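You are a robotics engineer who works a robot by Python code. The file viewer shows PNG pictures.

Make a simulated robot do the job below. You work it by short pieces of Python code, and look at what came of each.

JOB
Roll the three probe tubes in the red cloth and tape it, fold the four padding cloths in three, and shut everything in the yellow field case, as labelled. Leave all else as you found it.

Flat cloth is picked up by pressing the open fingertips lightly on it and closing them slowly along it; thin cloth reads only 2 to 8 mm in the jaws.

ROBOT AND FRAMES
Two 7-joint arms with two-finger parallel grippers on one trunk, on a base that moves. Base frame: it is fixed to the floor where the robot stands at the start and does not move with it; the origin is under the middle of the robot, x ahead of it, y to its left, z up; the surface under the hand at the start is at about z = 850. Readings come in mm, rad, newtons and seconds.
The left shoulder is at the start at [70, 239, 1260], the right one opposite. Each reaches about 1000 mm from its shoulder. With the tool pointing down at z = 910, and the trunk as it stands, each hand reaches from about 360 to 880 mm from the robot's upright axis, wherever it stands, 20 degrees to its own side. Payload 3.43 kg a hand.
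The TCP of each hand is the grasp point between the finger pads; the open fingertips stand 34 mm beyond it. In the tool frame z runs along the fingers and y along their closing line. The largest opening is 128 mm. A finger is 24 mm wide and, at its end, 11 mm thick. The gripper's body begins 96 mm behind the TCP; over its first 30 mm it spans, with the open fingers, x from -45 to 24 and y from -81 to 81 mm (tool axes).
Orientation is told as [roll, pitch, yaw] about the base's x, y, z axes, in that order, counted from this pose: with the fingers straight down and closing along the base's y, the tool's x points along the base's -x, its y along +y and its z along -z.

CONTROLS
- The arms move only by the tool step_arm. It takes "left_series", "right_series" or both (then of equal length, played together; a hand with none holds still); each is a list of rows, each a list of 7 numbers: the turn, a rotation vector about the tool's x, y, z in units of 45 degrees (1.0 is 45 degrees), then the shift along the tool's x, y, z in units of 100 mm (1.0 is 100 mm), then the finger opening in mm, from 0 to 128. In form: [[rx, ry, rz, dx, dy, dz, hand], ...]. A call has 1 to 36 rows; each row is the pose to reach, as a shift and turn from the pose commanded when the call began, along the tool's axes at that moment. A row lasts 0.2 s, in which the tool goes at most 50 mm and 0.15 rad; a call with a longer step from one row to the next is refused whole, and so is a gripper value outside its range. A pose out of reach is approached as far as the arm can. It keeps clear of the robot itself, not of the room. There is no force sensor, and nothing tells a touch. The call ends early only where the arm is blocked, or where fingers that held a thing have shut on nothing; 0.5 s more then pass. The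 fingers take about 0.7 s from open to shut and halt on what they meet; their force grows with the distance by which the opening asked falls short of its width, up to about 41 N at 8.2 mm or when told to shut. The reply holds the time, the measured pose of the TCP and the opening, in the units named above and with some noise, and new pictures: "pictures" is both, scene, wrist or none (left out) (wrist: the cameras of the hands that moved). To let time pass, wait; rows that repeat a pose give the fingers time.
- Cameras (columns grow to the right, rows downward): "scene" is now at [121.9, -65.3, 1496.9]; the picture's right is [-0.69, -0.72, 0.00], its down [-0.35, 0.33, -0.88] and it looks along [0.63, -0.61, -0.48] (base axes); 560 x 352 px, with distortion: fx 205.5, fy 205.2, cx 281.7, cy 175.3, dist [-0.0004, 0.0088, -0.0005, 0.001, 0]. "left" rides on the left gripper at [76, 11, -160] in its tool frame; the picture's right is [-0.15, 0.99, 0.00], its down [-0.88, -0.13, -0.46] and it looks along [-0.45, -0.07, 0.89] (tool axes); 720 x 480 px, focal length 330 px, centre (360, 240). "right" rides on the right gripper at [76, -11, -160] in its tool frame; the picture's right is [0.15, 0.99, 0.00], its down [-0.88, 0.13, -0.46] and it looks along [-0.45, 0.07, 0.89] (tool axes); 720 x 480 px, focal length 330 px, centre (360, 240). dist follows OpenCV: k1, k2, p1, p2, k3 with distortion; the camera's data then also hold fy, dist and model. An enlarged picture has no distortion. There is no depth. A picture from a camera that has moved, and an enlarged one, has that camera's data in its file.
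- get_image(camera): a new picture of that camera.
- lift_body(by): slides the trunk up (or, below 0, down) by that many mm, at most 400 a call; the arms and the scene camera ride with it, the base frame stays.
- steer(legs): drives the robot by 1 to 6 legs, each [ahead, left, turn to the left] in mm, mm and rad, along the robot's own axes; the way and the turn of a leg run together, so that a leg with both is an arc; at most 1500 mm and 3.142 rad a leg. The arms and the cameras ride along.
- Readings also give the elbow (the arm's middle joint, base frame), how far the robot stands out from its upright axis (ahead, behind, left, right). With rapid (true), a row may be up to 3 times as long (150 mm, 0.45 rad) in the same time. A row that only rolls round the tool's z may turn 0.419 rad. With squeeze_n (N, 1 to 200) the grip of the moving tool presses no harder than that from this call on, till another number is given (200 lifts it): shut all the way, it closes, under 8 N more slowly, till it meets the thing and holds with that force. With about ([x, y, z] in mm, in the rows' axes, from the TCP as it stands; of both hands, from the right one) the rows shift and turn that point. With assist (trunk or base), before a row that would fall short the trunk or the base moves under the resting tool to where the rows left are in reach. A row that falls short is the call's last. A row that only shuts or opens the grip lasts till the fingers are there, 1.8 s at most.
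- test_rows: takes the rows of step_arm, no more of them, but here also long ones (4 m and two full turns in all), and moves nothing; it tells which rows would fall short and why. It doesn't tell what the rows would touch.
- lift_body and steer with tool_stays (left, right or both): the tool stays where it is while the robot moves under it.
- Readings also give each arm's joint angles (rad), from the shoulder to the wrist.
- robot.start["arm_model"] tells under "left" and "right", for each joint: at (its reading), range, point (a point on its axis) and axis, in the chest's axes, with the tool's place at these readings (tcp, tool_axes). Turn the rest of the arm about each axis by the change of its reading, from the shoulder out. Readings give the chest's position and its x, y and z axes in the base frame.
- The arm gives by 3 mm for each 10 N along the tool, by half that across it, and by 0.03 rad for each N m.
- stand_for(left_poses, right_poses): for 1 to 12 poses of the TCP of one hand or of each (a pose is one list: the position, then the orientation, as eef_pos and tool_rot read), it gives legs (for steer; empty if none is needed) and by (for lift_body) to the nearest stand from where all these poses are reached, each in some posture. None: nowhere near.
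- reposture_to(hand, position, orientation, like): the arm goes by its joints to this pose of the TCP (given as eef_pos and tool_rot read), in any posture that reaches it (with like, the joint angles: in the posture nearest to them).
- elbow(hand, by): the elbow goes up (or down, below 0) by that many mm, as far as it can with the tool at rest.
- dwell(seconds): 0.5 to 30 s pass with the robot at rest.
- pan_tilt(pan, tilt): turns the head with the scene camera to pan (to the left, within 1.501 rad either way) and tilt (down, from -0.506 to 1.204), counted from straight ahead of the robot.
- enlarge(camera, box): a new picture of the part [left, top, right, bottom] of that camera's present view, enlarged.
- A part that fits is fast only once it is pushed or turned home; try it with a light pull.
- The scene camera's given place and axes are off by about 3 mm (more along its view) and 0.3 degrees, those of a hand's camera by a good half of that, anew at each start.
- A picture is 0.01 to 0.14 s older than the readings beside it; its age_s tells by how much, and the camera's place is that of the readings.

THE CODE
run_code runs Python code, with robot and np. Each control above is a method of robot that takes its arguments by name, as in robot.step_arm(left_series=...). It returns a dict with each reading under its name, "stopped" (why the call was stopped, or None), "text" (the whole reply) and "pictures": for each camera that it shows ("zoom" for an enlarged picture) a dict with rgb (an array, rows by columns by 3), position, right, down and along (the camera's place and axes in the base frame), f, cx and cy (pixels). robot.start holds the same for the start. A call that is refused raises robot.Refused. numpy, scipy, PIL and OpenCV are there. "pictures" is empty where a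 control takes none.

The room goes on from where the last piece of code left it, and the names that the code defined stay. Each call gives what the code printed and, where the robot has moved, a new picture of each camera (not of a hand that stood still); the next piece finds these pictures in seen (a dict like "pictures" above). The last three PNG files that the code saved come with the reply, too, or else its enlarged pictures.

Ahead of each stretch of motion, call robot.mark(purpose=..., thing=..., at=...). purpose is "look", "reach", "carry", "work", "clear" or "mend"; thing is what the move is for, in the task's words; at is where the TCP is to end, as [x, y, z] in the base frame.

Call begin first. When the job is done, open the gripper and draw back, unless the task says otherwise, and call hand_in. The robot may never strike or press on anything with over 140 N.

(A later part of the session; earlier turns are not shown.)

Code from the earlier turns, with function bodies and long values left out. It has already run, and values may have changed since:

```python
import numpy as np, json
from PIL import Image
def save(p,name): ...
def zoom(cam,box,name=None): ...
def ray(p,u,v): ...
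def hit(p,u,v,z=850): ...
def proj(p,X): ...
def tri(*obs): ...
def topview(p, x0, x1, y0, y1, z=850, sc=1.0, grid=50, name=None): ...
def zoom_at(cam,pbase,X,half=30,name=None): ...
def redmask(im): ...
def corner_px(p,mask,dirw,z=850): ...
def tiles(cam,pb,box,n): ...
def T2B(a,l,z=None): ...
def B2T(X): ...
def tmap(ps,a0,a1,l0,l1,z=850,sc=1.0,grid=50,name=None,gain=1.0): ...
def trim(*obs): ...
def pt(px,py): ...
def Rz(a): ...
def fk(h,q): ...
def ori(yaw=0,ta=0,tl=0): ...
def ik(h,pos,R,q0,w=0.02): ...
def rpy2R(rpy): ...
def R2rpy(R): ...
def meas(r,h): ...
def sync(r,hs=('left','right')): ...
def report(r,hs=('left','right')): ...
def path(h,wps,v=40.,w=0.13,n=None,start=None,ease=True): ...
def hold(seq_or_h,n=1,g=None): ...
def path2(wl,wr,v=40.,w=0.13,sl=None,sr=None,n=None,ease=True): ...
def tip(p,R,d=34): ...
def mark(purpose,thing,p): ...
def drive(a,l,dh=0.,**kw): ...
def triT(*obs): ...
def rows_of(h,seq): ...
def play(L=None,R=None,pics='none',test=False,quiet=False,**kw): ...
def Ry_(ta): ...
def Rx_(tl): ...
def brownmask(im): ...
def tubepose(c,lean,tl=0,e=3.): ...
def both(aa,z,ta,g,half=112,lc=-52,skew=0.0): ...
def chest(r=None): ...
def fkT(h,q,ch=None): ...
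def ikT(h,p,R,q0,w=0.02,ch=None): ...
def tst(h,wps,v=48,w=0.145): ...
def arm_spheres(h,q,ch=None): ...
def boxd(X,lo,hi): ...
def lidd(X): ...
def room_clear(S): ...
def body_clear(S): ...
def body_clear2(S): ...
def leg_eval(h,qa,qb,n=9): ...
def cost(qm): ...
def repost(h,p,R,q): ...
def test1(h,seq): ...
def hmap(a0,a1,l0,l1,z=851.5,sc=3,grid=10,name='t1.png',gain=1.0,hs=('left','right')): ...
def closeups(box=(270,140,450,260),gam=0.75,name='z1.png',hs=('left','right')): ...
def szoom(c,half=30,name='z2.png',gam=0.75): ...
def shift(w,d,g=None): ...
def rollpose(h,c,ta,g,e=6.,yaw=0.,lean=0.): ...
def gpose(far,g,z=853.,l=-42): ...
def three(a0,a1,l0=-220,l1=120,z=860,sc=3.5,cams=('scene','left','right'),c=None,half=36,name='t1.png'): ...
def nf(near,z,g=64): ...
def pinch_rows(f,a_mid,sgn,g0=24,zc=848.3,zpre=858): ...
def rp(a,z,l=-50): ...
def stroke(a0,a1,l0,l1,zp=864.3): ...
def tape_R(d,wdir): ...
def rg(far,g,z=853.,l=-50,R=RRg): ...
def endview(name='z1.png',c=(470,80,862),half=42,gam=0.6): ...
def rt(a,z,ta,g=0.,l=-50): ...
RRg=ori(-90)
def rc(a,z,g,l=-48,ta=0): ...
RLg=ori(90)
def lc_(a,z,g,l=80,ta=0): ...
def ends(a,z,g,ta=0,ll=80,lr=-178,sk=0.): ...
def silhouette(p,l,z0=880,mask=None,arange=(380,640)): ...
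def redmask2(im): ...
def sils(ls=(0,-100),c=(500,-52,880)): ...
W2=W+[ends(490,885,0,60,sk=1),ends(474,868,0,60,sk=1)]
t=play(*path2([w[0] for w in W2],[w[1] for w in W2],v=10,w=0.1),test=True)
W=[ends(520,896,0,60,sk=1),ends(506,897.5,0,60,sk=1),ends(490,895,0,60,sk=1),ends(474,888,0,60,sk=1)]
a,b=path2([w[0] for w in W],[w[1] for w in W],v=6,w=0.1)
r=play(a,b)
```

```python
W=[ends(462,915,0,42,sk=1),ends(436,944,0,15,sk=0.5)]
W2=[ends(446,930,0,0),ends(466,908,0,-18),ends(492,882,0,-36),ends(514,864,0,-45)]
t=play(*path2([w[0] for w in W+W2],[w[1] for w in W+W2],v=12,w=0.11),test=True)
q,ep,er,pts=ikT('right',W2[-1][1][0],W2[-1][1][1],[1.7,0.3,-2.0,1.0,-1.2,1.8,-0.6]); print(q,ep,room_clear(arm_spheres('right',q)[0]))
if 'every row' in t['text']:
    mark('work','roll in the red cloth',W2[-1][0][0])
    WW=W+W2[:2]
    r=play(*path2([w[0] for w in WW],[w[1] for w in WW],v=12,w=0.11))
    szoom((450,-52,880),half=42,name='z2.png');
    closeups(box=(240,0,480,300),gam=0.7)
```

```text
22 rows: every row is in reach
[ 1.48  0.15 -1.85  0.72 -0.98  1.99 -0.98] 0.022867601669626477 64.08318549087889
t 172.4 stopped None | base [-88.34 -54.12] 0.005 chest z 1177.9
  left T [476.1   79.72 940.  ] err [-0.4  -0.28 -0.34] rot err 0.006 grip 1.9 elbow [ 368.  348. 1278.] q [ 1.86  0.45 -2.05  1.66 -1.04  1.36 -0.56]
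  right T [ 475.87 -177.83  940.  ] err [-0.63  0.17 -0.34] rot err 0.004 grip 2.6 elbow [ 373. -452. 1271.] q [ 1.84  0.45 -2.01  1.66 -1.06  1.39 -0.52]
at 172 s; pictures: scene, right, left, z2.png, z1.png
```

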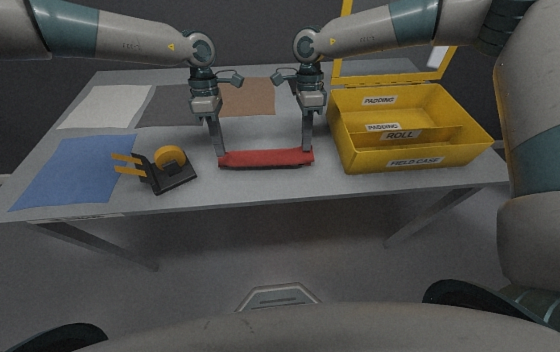

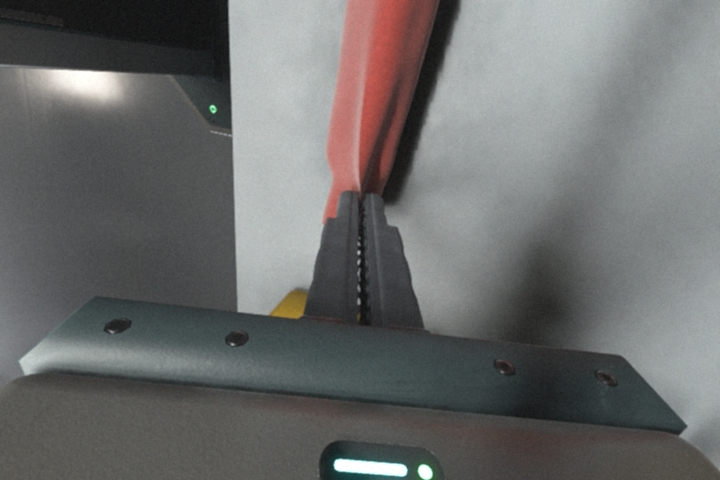

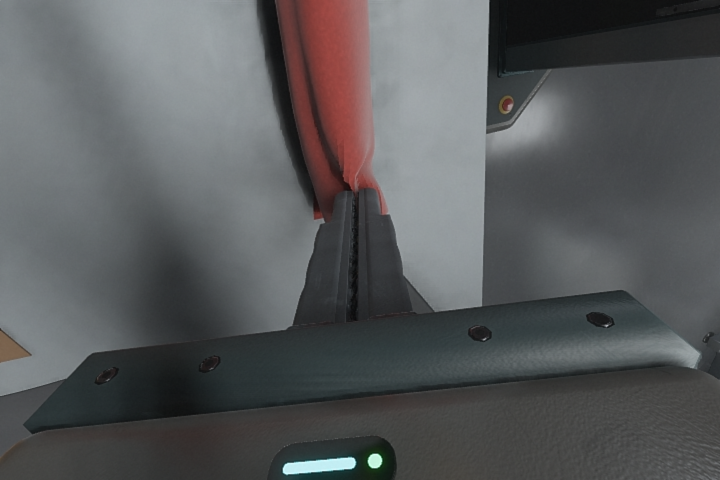

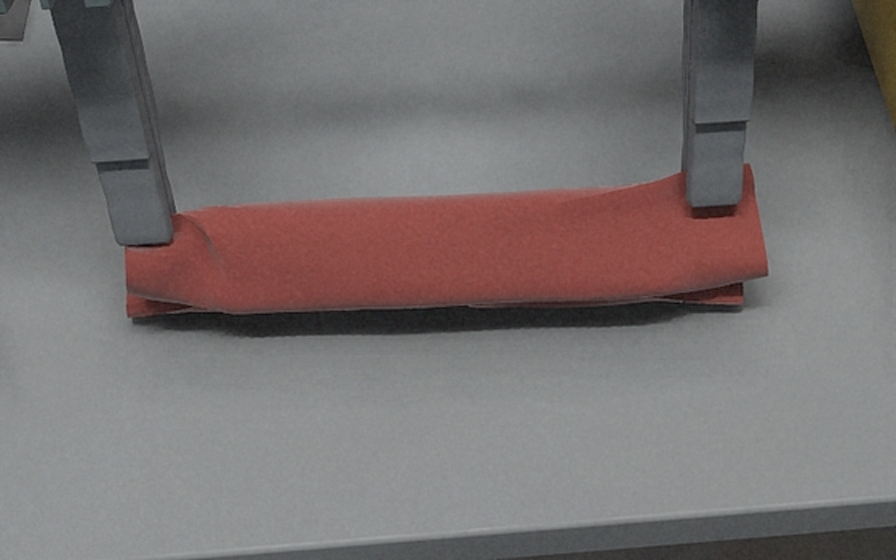

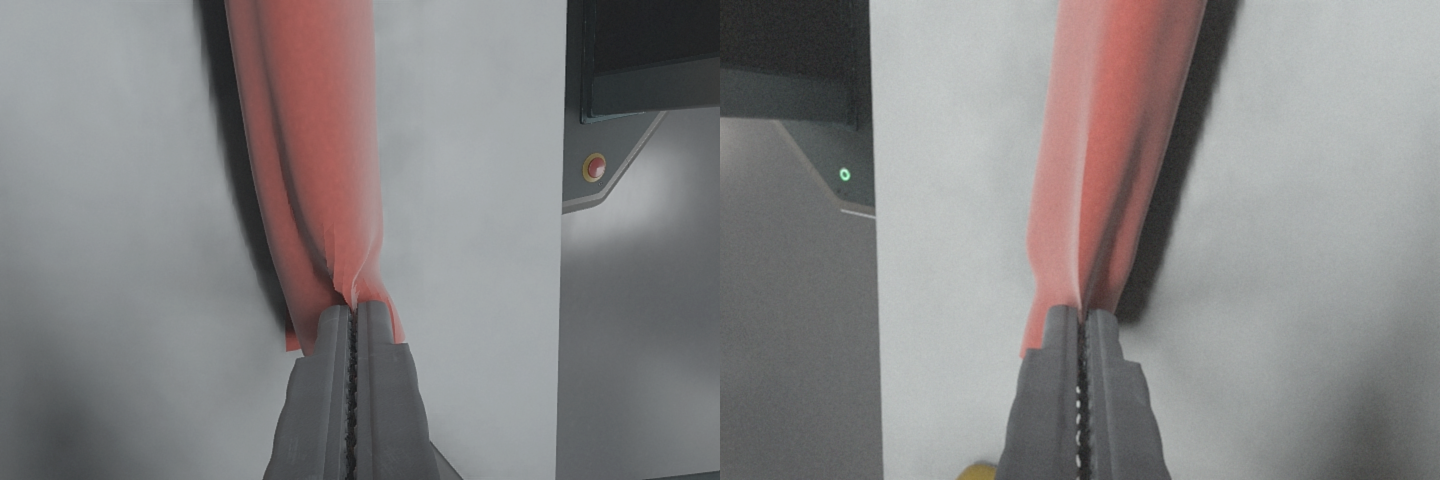

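```python
WW=W2[2:]+[ends(522,862,0,-45)]
r=play(*path2([w[0] for w in WW],[w[1] for w in WW],v=10,w=0.1))
szoom((480,-52,865),half=42,name='z2.png');
P=three(390,560,z=856,sc=2.5,half=42)
```

```text
t 176.3 stopped None | base [-88.34 -54.12] 0.005 chest z 1177.8
  left T [545.92  80.3  885.6 ] err [-0.12  0.3  -0.44] rot err 0.002 grip 1.9 elbow [ 410.  213. 1152.] q [ 1.54  0.13 -2.04  0.7  -0.83  1.94 -1.05]
  right T [ 546.68 -178.53  885.3 ] err [ 0.64 -0.53 -0.74] rot err 0.005 grip 2.6 elbow [ 413. -317. 1148.] q [ 1.53  0.13 -2.    0.69 -0.85  1.94 -1.02]
scene [  43.98  -61.18 1377.9 ]
left [ 651.1     4.35 1006.1 ]
right [ 651.31 -102.39 1006.1 ]
at 176 s; pictures: scene, right, left, z2.png, t1.png
```

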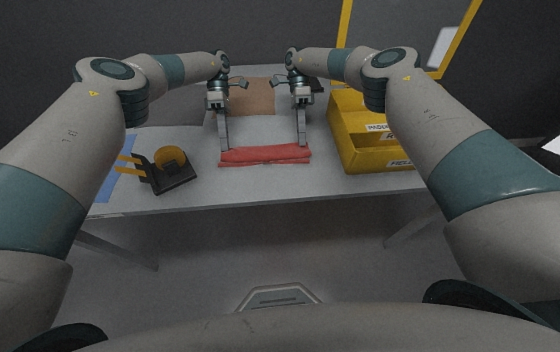

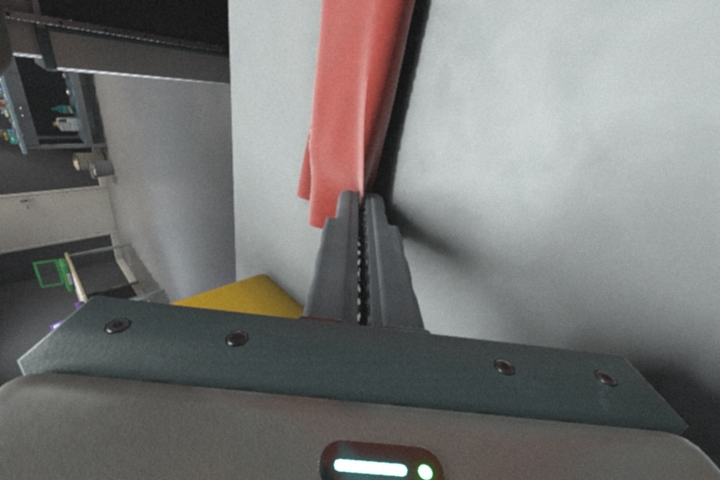

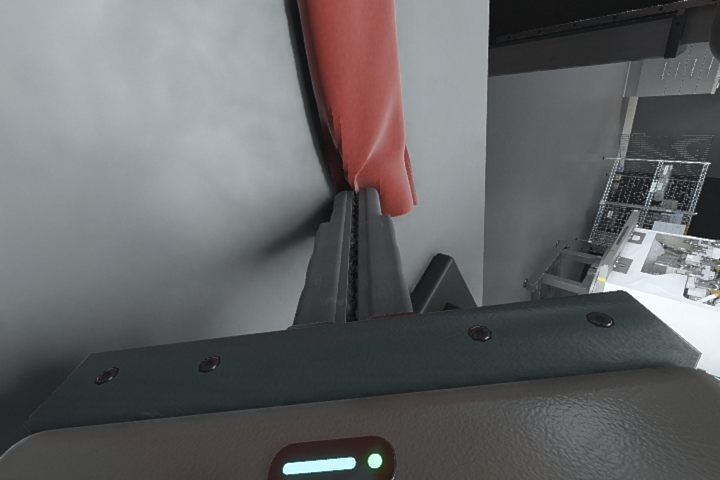

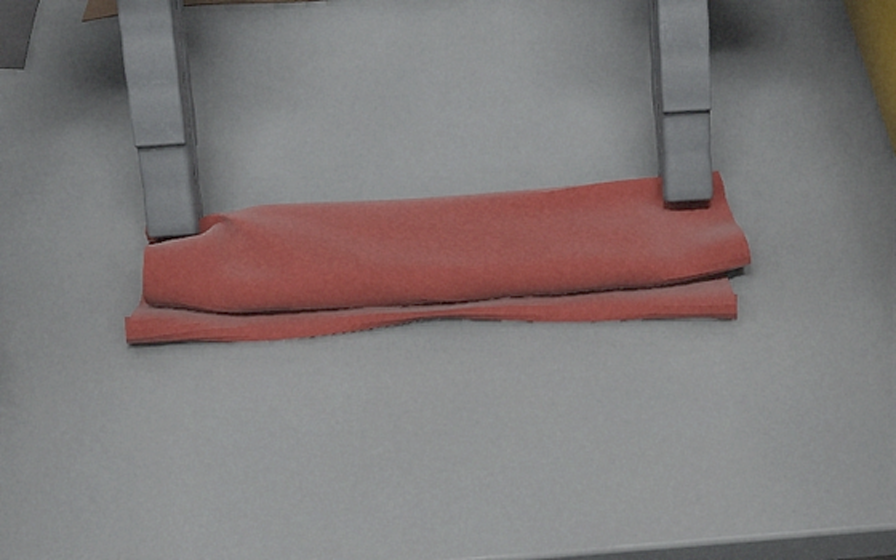

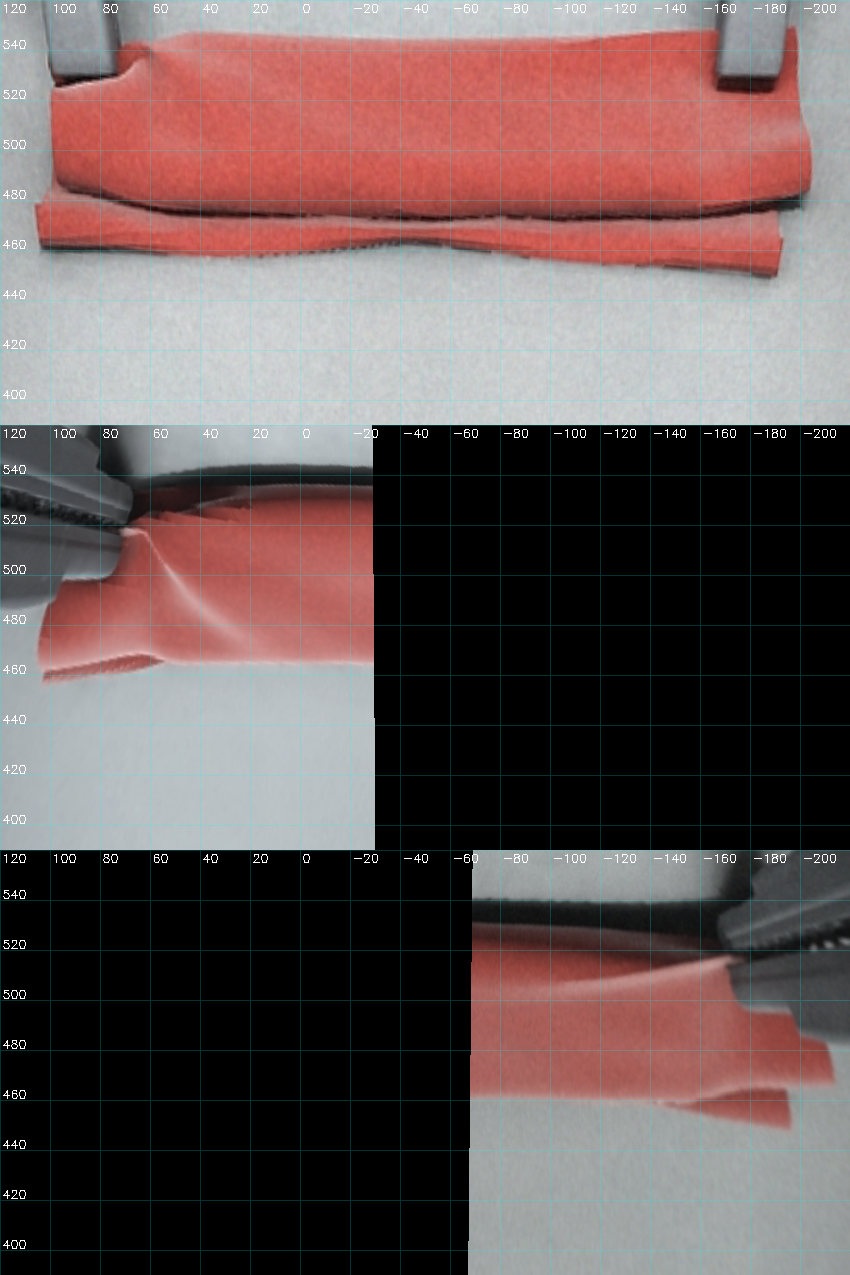

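```python
mark('clear','roll in the red cloth',ends(545,890,26,-45)[0][0])
dn=np.array([-np.cos(np.radians(45)),0,np.sin(np.radians(45))])
Lp,Rp_=ends(522,862,0,-45)
A=[shift(Lp,dn*g*0.42,g) for g in (12,24,24)]; B=[shift(Rp_,dn*g*0.42,g) for g in (12,24,24)]
W=[ends(534,890,24,-42),ends(505,915,24,-20),ends(466,890,24,0,ll=82,lr=-170,sk=3)]
a,b=path2([w[0] for w in W],[w[1] for w in W],v=22,w=0.12,sl=A[-1],sr=B[-1])
mark('reach','tail of the red cloth',W[-1][0][0]-[0,0,40])
r=play(A+a,B+b)
szoom((490,-52,865),half=38,name='z2.png');
P=three(420,570,z=853,sc=3,half=40)
```

```text
t 180.0 stopped None | base [-88.34 -54.12] 0.005 chest z 1178.6
  left T [469.12  82.3  923.8 ] err [ 0.12  0.3  -0.2 ] rot err 0.008 grip 24.0 elbow [ 350.  365. 1310.] q [ 1.96  0.49 -2.15  1.94 -1.36  1.09 -0.28]
  right T [ 462.76 -170.86  923.4 ] err [-0.24 -0.86 -0.6 ] rot err 0.006 grip 23.7 elbow [ 360. -462. 1304.] q [ 1.94  0.47 -2.11  1.95 -1.39  1.12 -0.21]
scene [  42.59  -61.06 1378.8 ]
left [ 459.14    6.87 1083.7 ]
right [ 451.5   -94.63 1083.5 ]
at 180 s; pictures: scene, right, left, z2.png, t1.png
```

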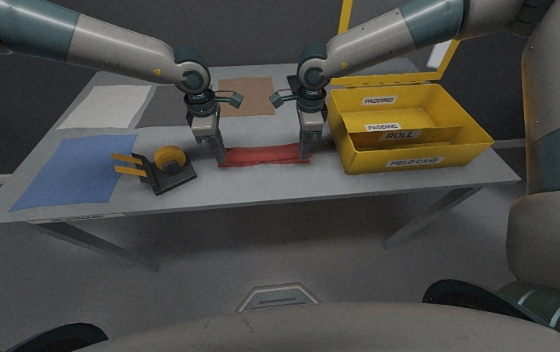

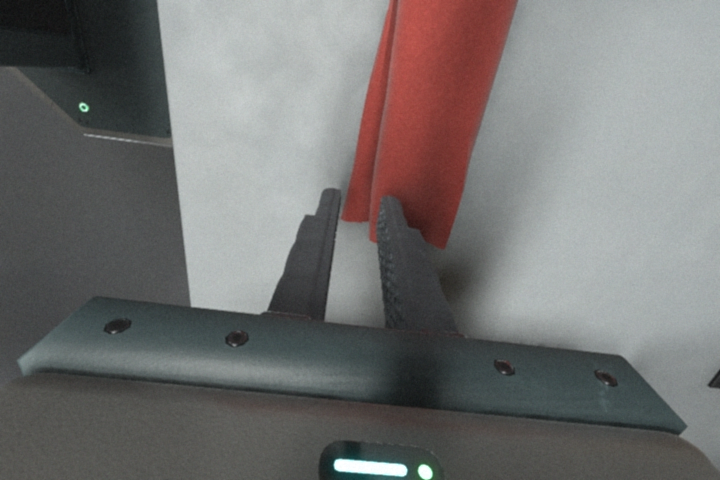

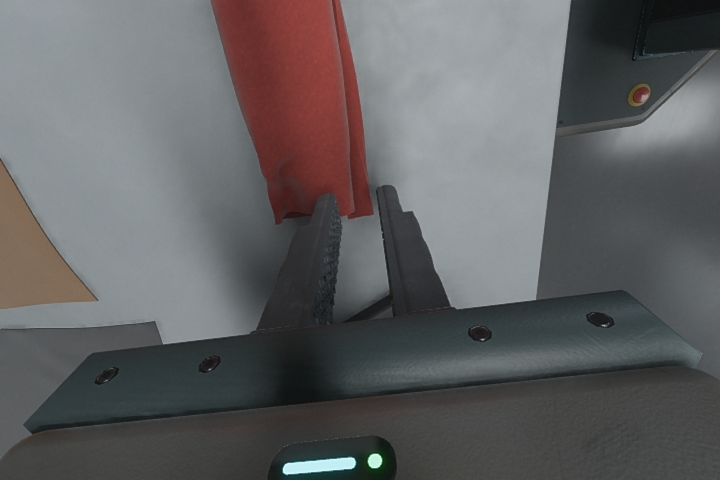

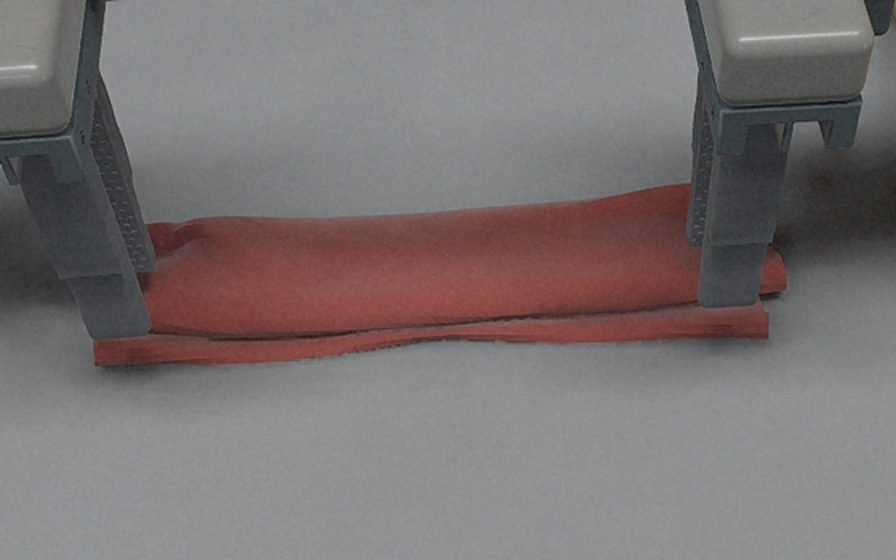

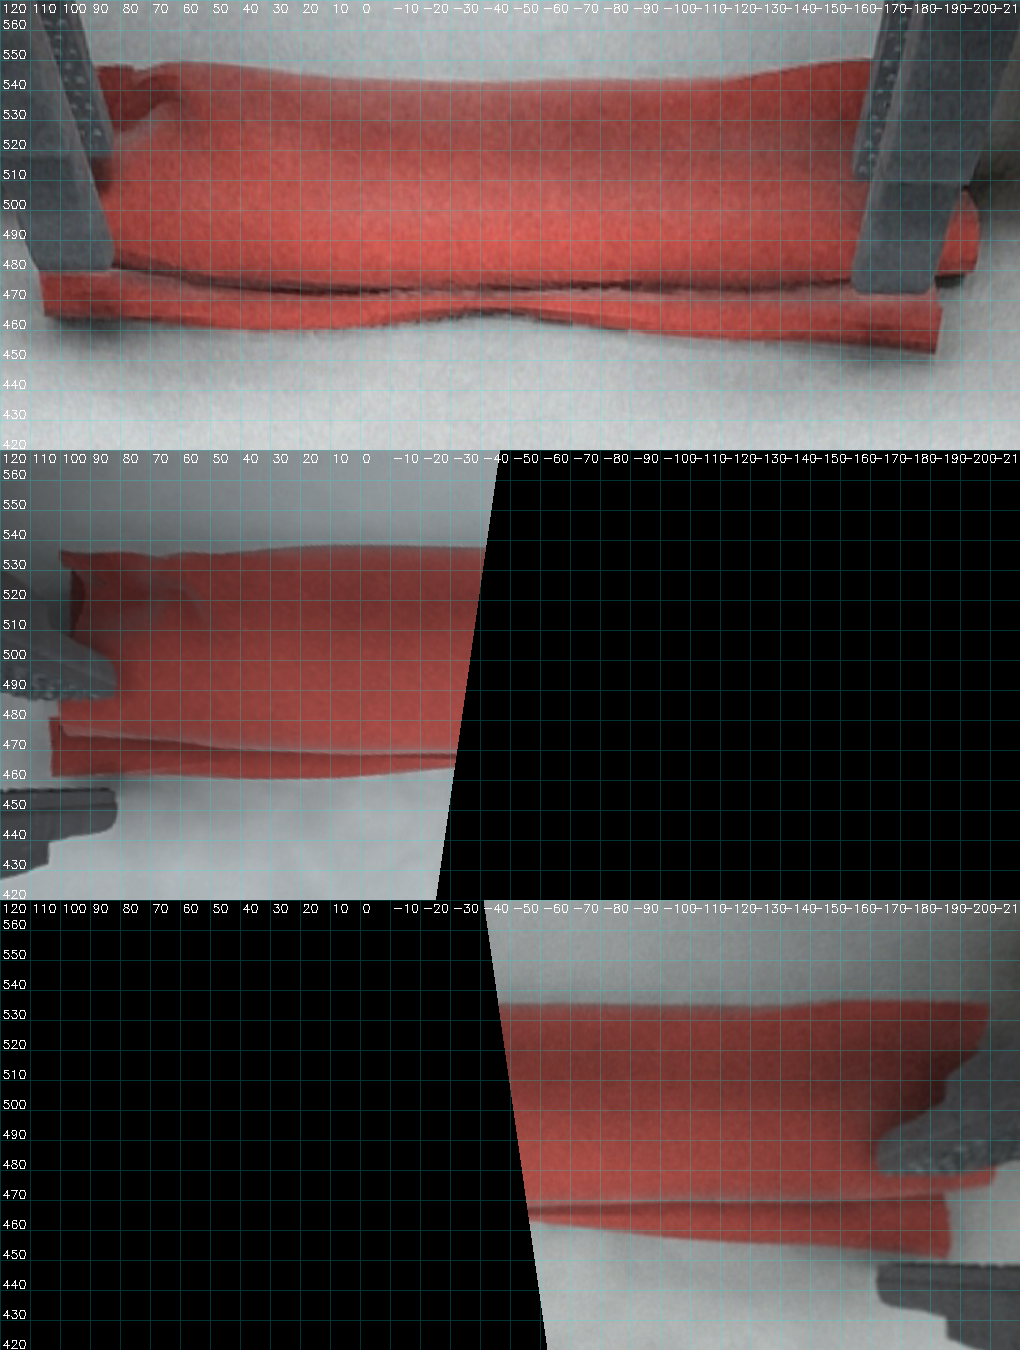

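```python
P=three(420,580,l0=-230,l1=130,z=858,sc=3)
ims=[robot.get_image(camera=c)['pictures'][c]['rgb'] for c in ('left','right')]
Image.fromarray(np.hstack(ims)).save('w.png')
szoom((500,-50,860),half=45)
```

```text
scene [  42.59  -61.06 1378.8 ]
left [ 459.14    6.87 1083.7 ]
right [ 451.5   -94.63 1083.5 ]
at 180 s; pictures: t1.png, w.png, z2.png
```

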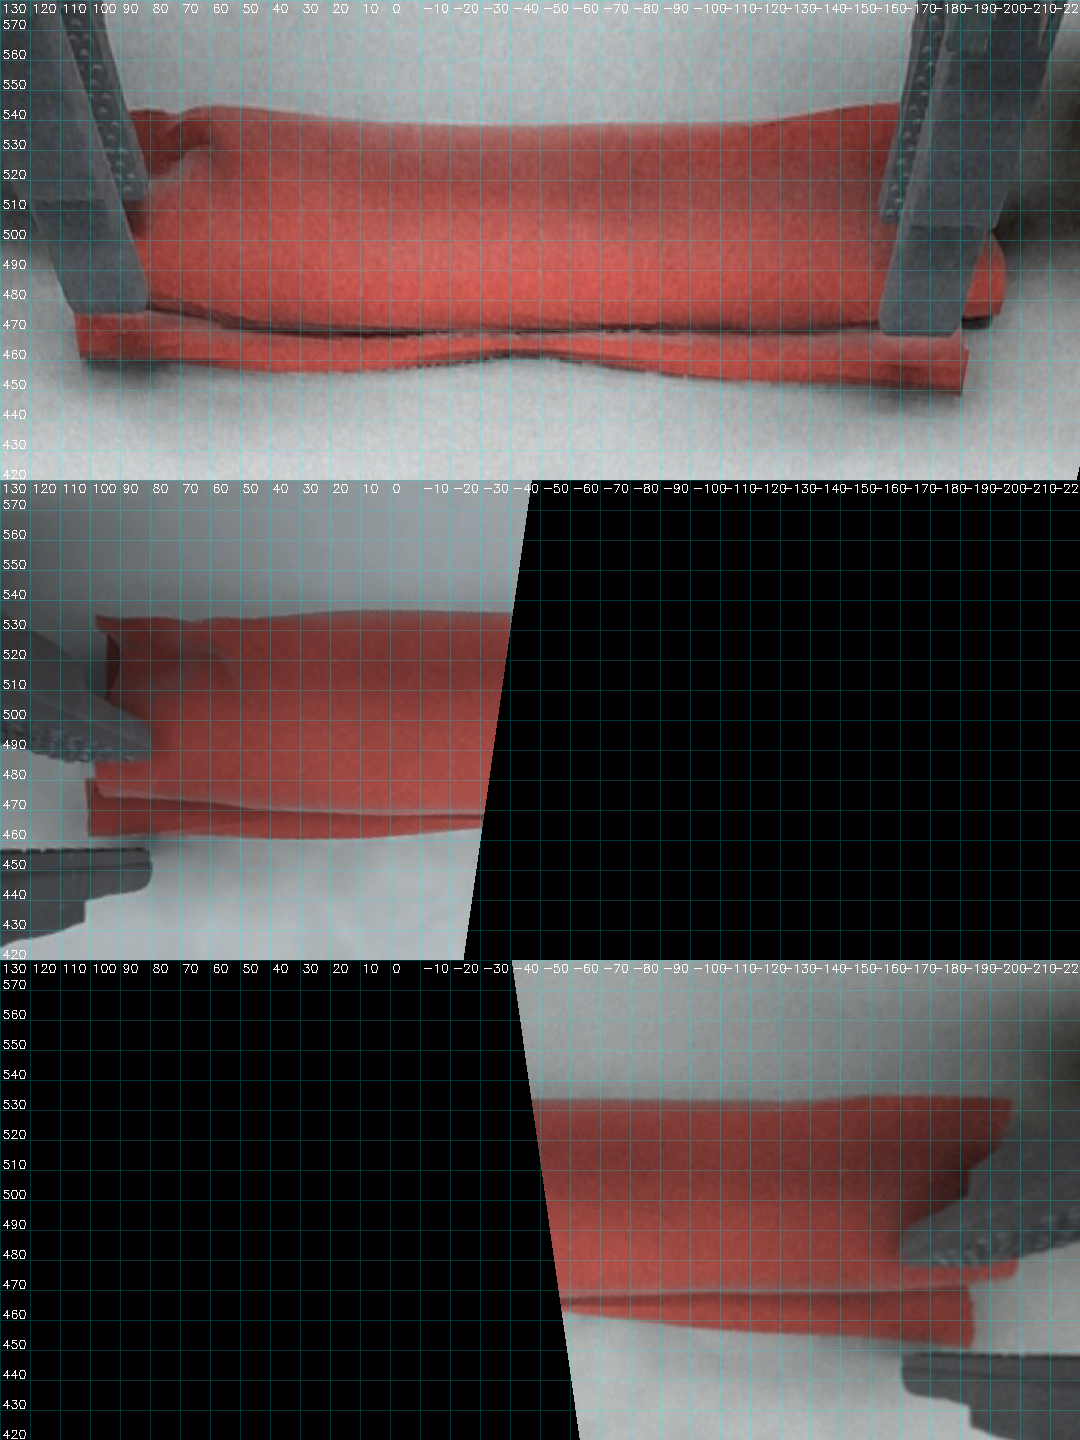

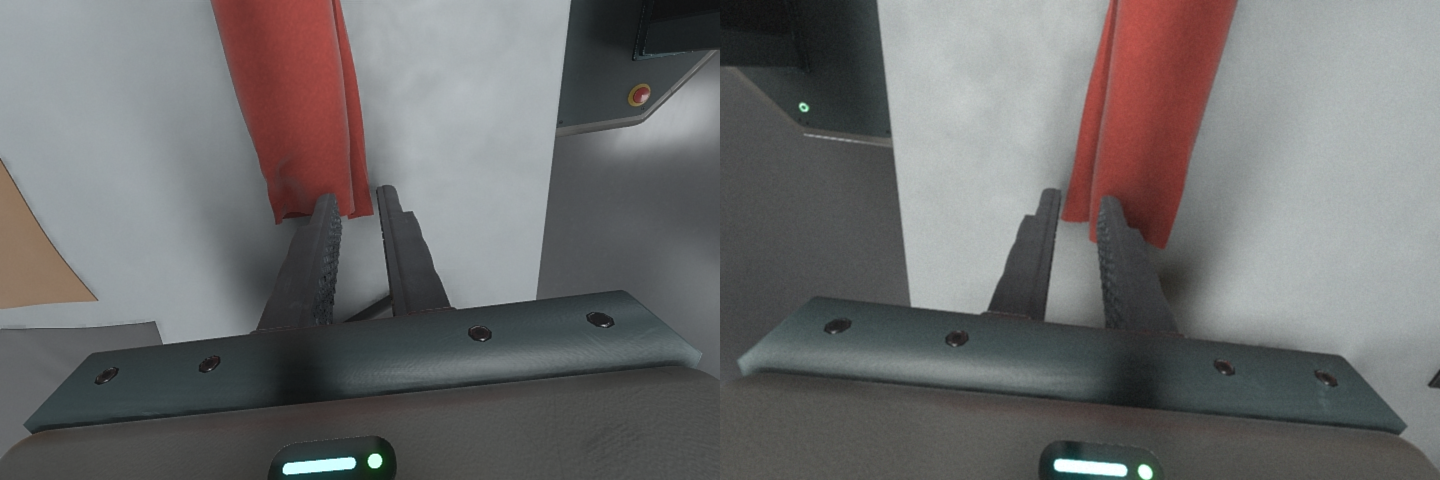

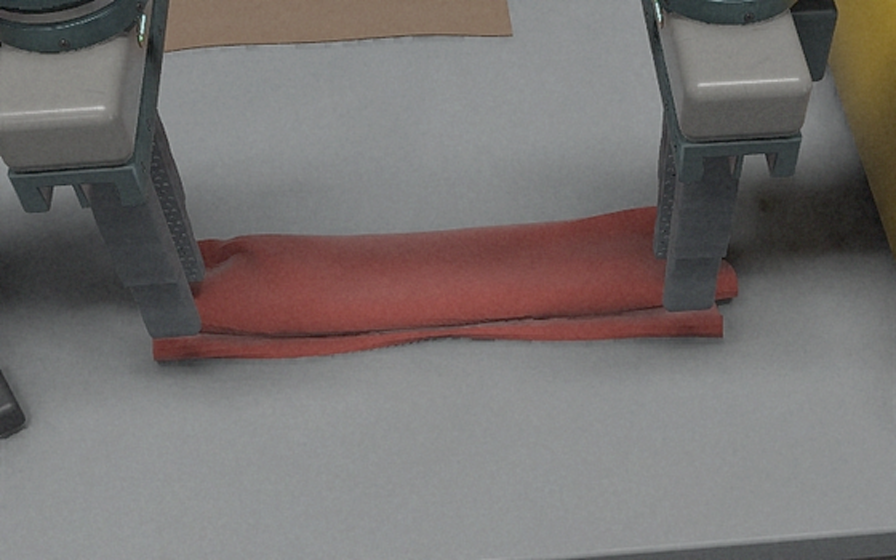

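```python
closeups(box=(300,165,420,245),hs=('left','right'))
```

```text
at 180 s; pictures: z1.png
```

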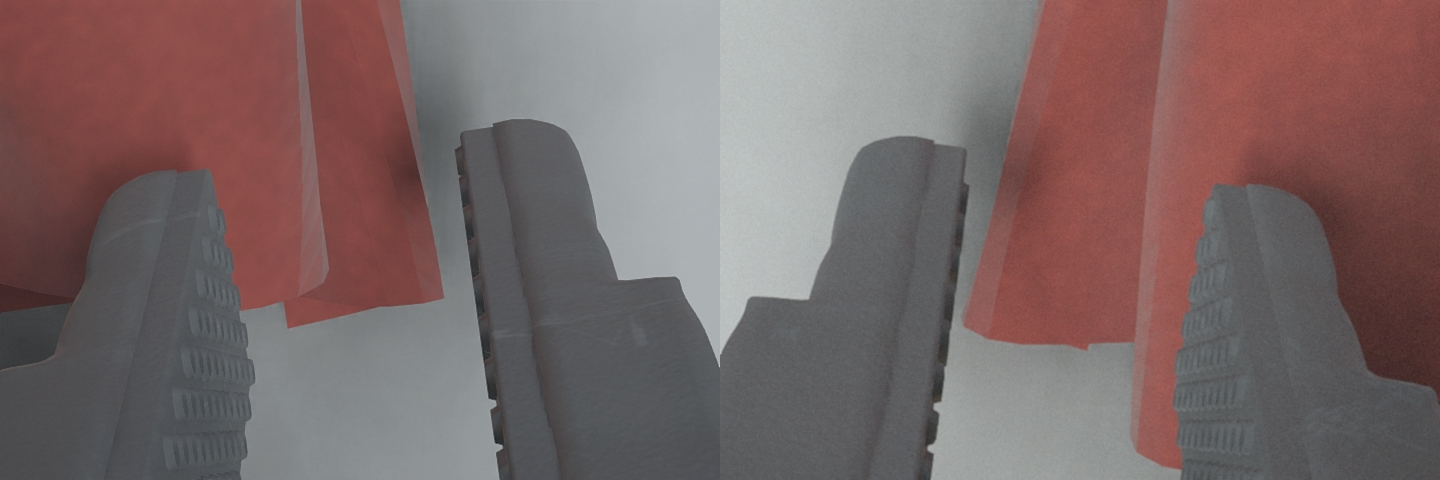

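```python
def pin(h,an,l,g,ta,z=848.6):
    R=Ry_(ta)@(RLg if h=='left' else RRg); t=np.radians(ta)
    return (tip((an+g/2*np.cos(t),l,z+g/2*np.sin(t)),R),R,g)
AL,AR,LL,LR=464.8,462.8,70,-158
mark('reach','red cloth tail',pin('left',AL,LL,0,8)[0])
A,B=path2([pin('left',AL-1,LL,0,8,z=872),pin('left',AL,LL,0,8,z=860),pin('left',AL,LL,0,8)],[pin('right',AR-1,LR,0,8,z=872),pin('right',AR,LR,0,8,z=860),pin('right',AR,LR,0,8)],v=9)
print(len(A),[round(x[2]) for x in A])
play(A,B)
closeups(box=(300,140,420,220))
P=three(420,580,l0=-230,l1=130,z=855,sc=3)
```

```text
6 [21, 12, 0, 0, 0, 0]
t 181.7 stopped None | base [-88.31 -54.22] 0.005 chest z 1178.4
  left T [460.08  69.53 885.  ] err [ 0.01 -0.47  2.73] rot err 0.004 grip 0.0 elbow [ 361.  349. 1301.] q [ 1.93  0.45 -2.22  2.05 -1.65  0.99 -0.01]
  right T [ 458.27 -158.42  885.7 ] err [ 0.2  -0.42  3.43] rot err 0.007 grip 0.0 elbow [ 371. -443. 1294.] q [ 1.91  0.42 -2.18  2.04 -1.65  1.03  0.03]
scene [  40.49  -61.34 1378.4 ]
left [ 426.98   -6.89 1041.3 ]
right [ 425.11  -80.84 1042.1 ]
at 184 s; pictures: scene, right, left, z1.png, t1.png
```

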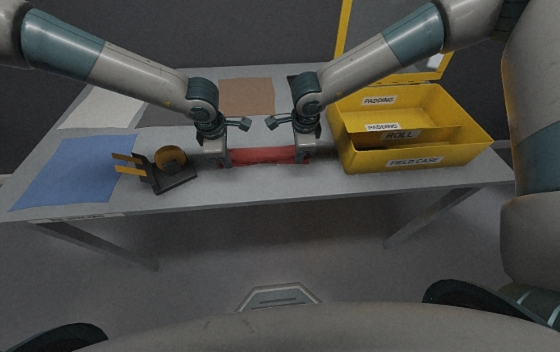

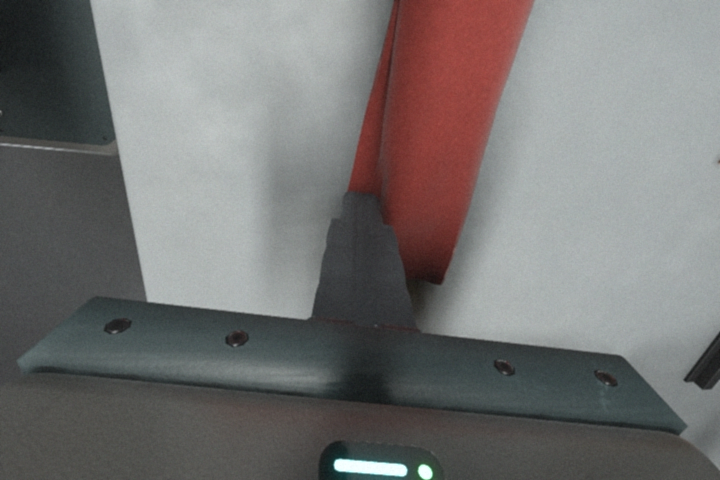

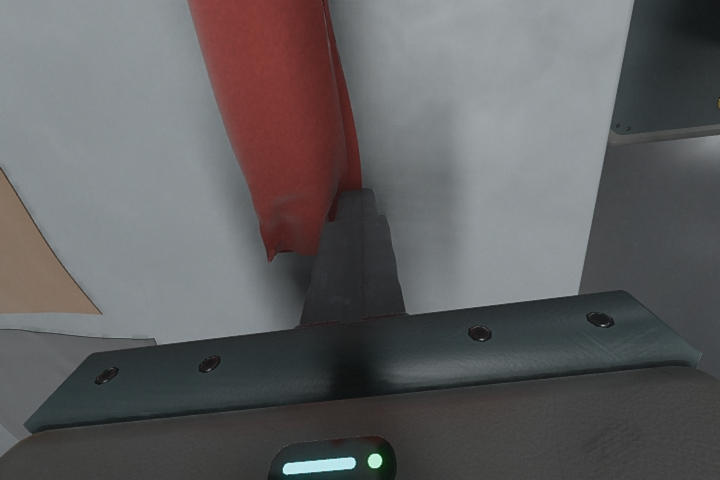

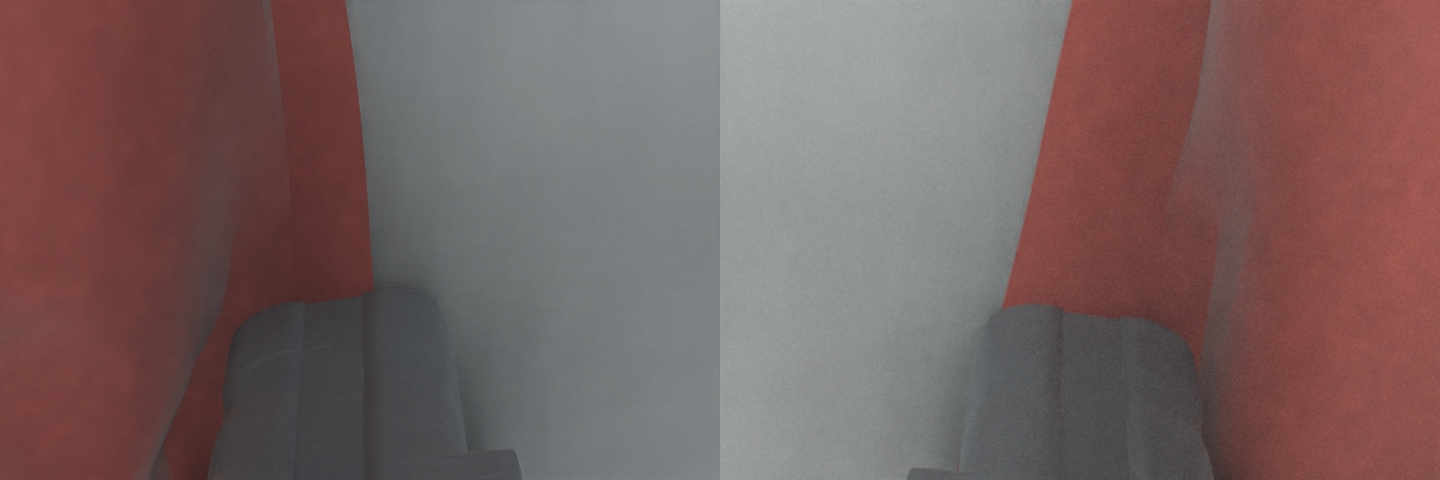

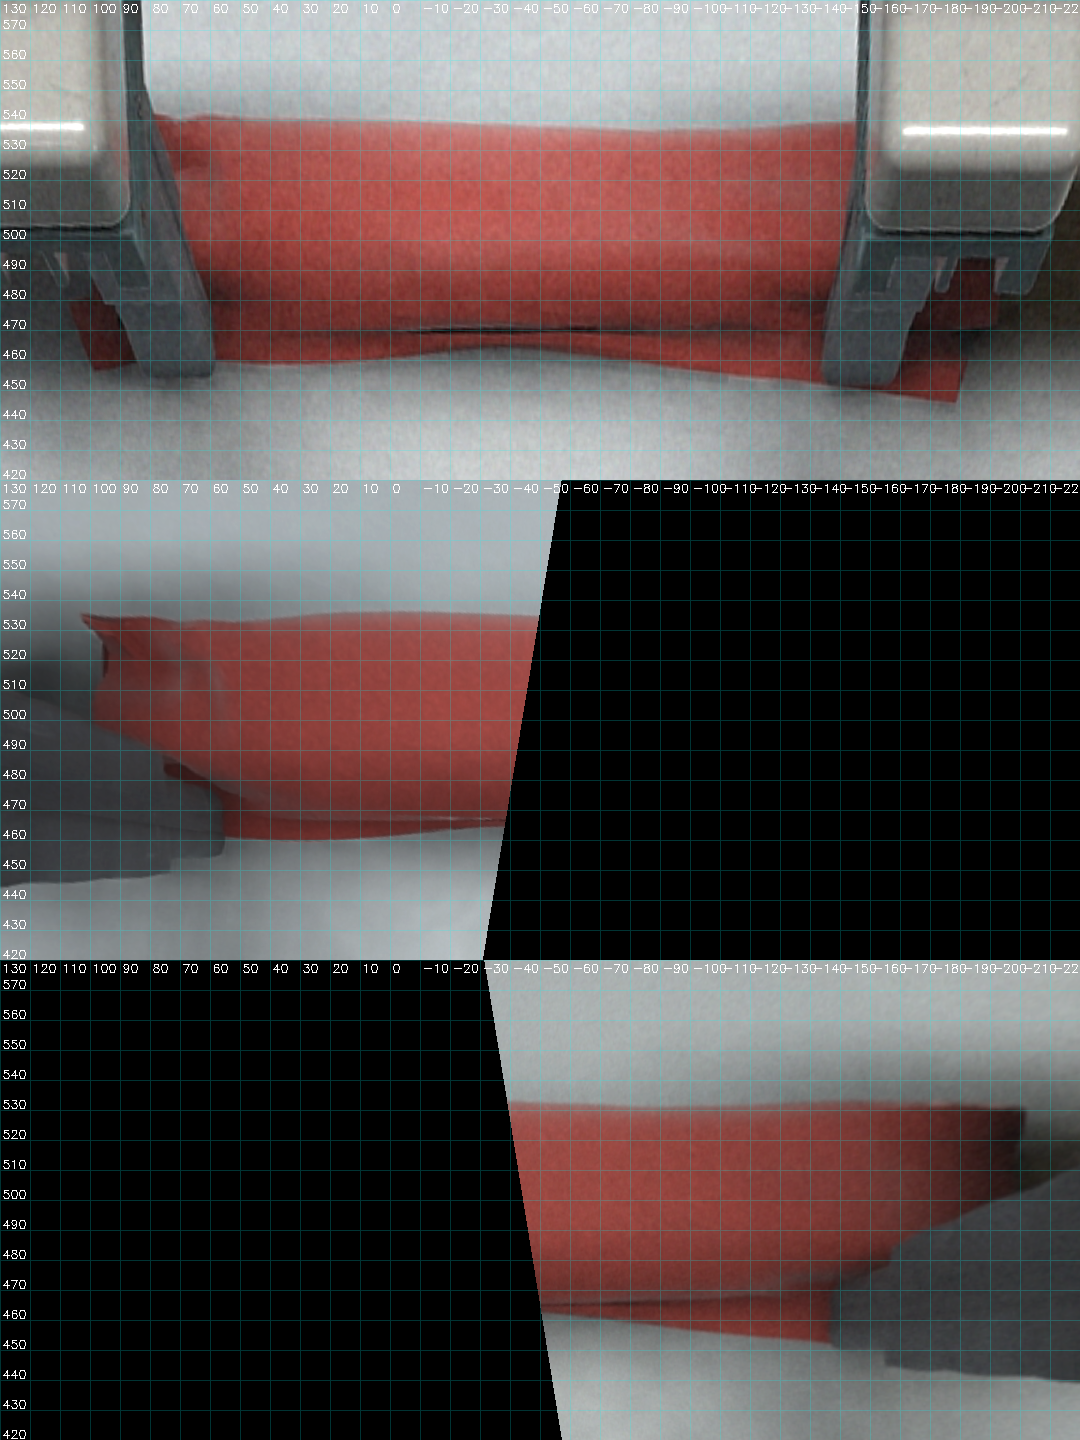

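```python
mark('work','red cloth roll',pin('left',AL,LL,22,7)[0])
gs=[(4,10),(8,11),(12,10),(17,8),(22,7),(22,7)]
play([pin('left',AL,LL,g,t) for g,t in gs],[pin('right',AR,LR,g,t) for g,t in gs])
closeups(box=(285,130,435,230))
P=three(420,580,l0=-230,l1=130,z=855,sc=3)
```

```text
t 186.0 stopped None | base [-88.34 -54.12] 0.005 chest z 1179.3
  left T [470.34  69.65 886.3 ] err [-1.23 -0.35  2.61] rot err 0.006 grip 21.8 elbow [ 362.  353. 1291.] q [ 1.9   0.46 -2.19  2.   -1.61  1.02 -0.08]
  right T [ 468.67 -157.32  887.  ] err [-0.91  0.68  3.31] rot err 0.004 grip 21.8 elbow [ 372. -443. 1292.] q [ 1.9   0.42 -2.17  2.   -1.61  1.03 -0.04]
scene [  40.28  -60.99 1379.7 ]
left [ 440.66   -6.   1043.6 ]
right [ 437.69  -80.47 1044.3 ]
at 186 s; pictures: scene, right, left, z1.png, t1.png
```

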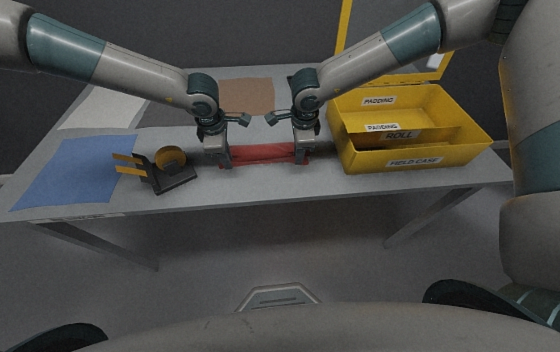

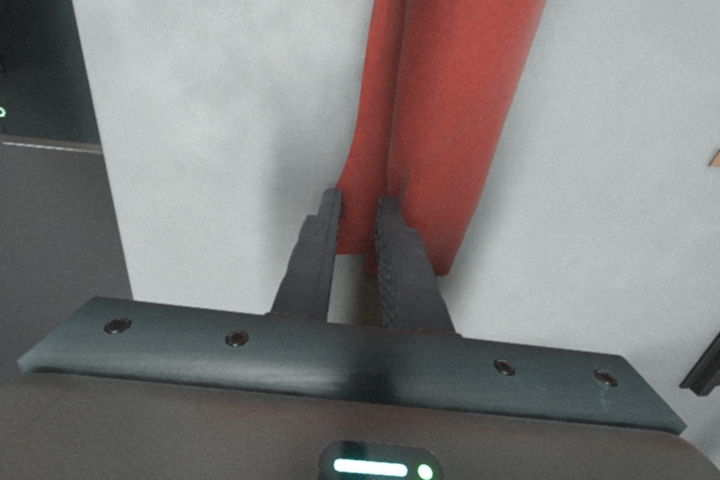

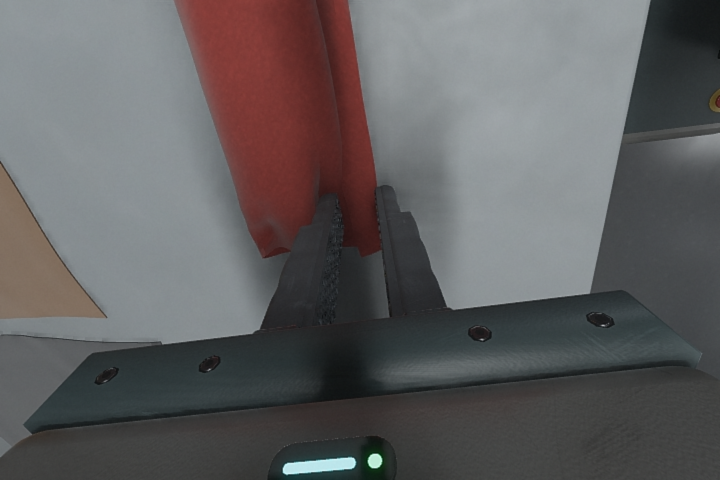

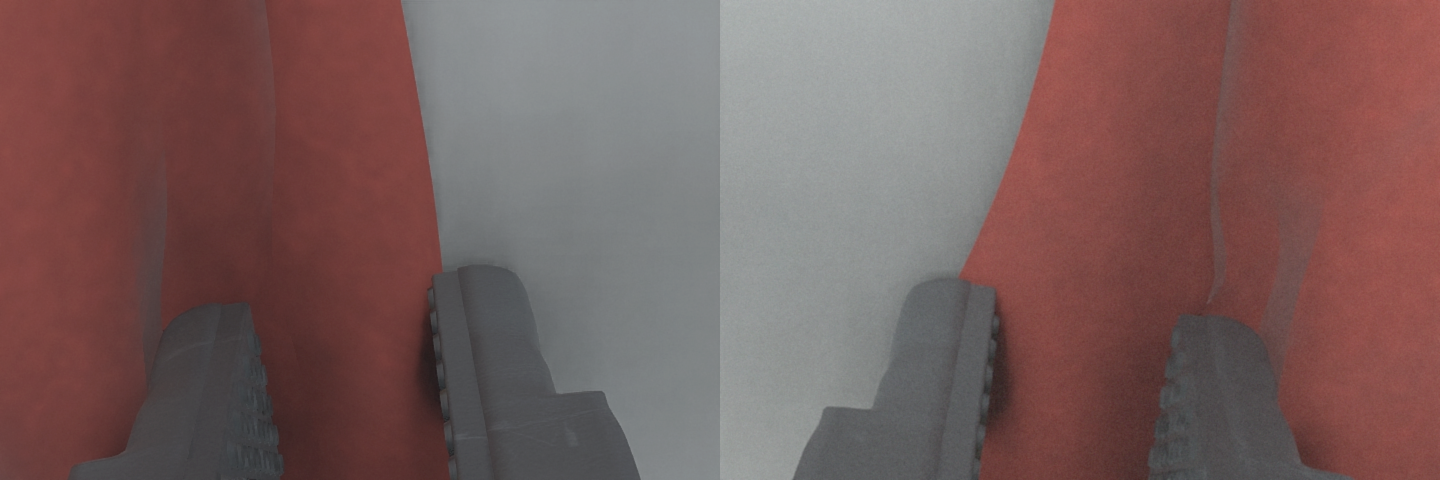

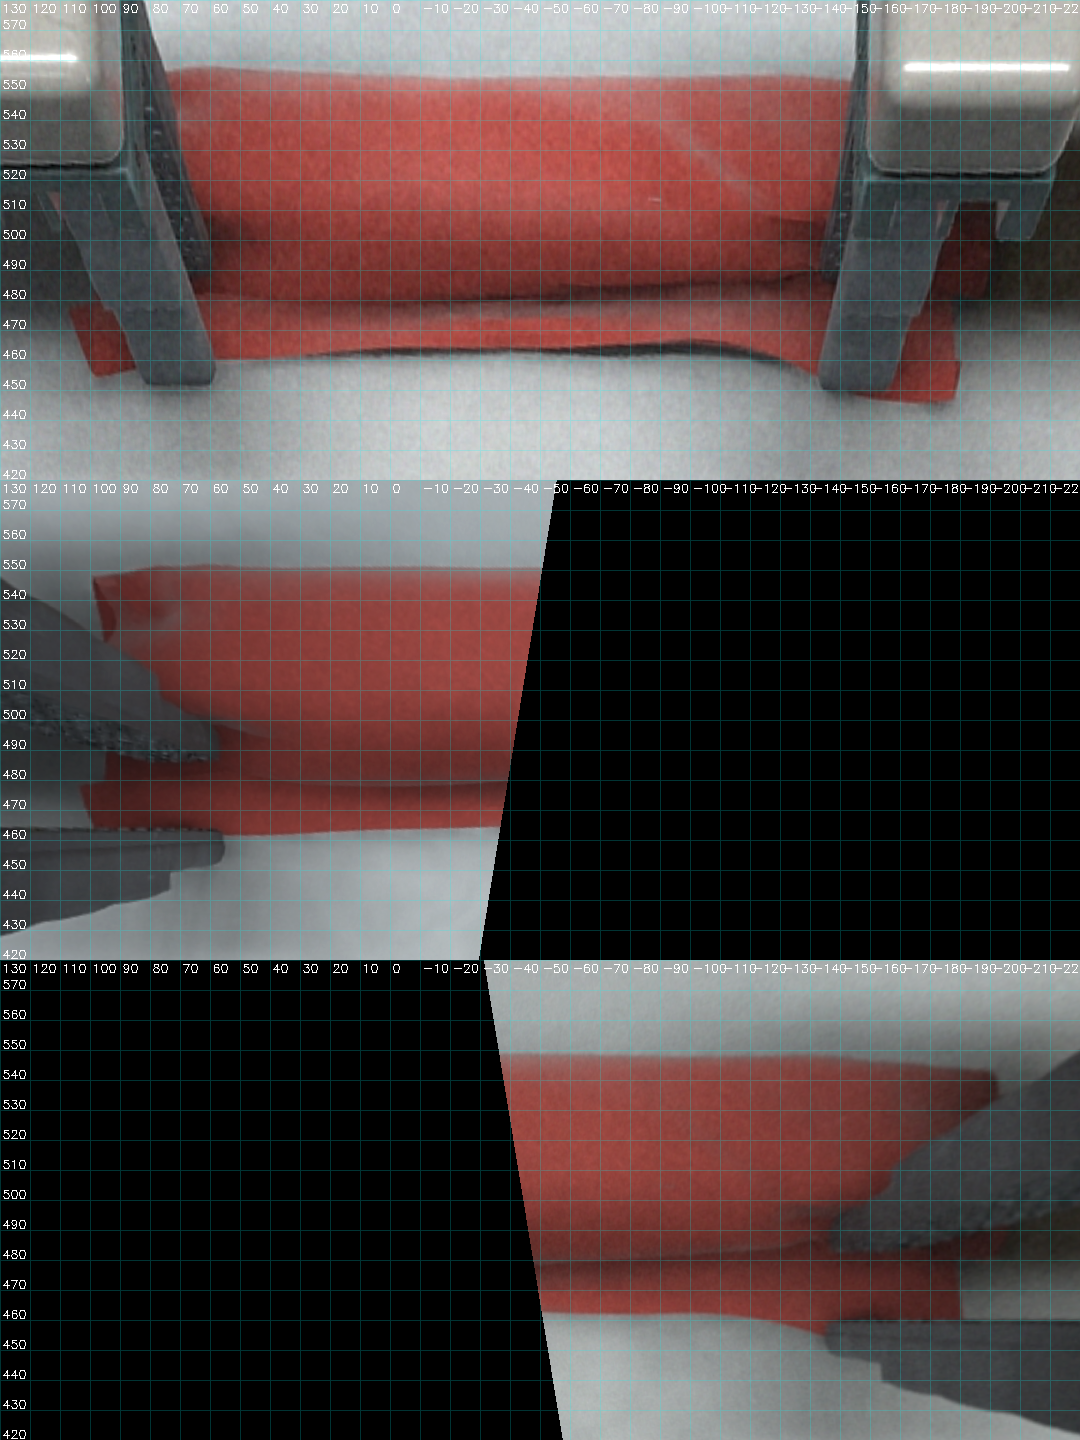

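```python
gs=[(26,10),(30,10),(33,10),(33,10)]
play([pin('left',AL,LL,g,t) for g,t in gs],[pin('right',AR,LR,g,t) for g,t in gs])
closeups(box=(270,110,450,230))
P=three(420,580,l0=-230,l1=130,z=855,sc=3)
```

```text
t 187.0 stopped None | base [-88.34 -54.12] 0.005 chest z 1179.4
  left T [472.14  69.54 887.7 ] err [-3.   -0.46  2.75] rot err 0.012 grip 33.3 elbow [ 362.  353. 1293.] q [ 1.91  0.46 -2.19  2.03 -1.67  1.01 -0.02]
  right T [ 470.91 -157.52  888.8 ] err [-2.24  0.48  3.85] rot err 0.006 grip 33.3 elbow [ 371. -443. 1294.] q [ 1.91  0.42 -2.18  2.02 -1.68  1.02  0.02]
scene [  39.27  -61.07 1379.9 ]
left [ 435.17   -6.42 1043.4 ]
right [ 431.86  -81.2  1044.5 ]
at 187 s; pictures: scene, right, left, z1.png, t1.png
```

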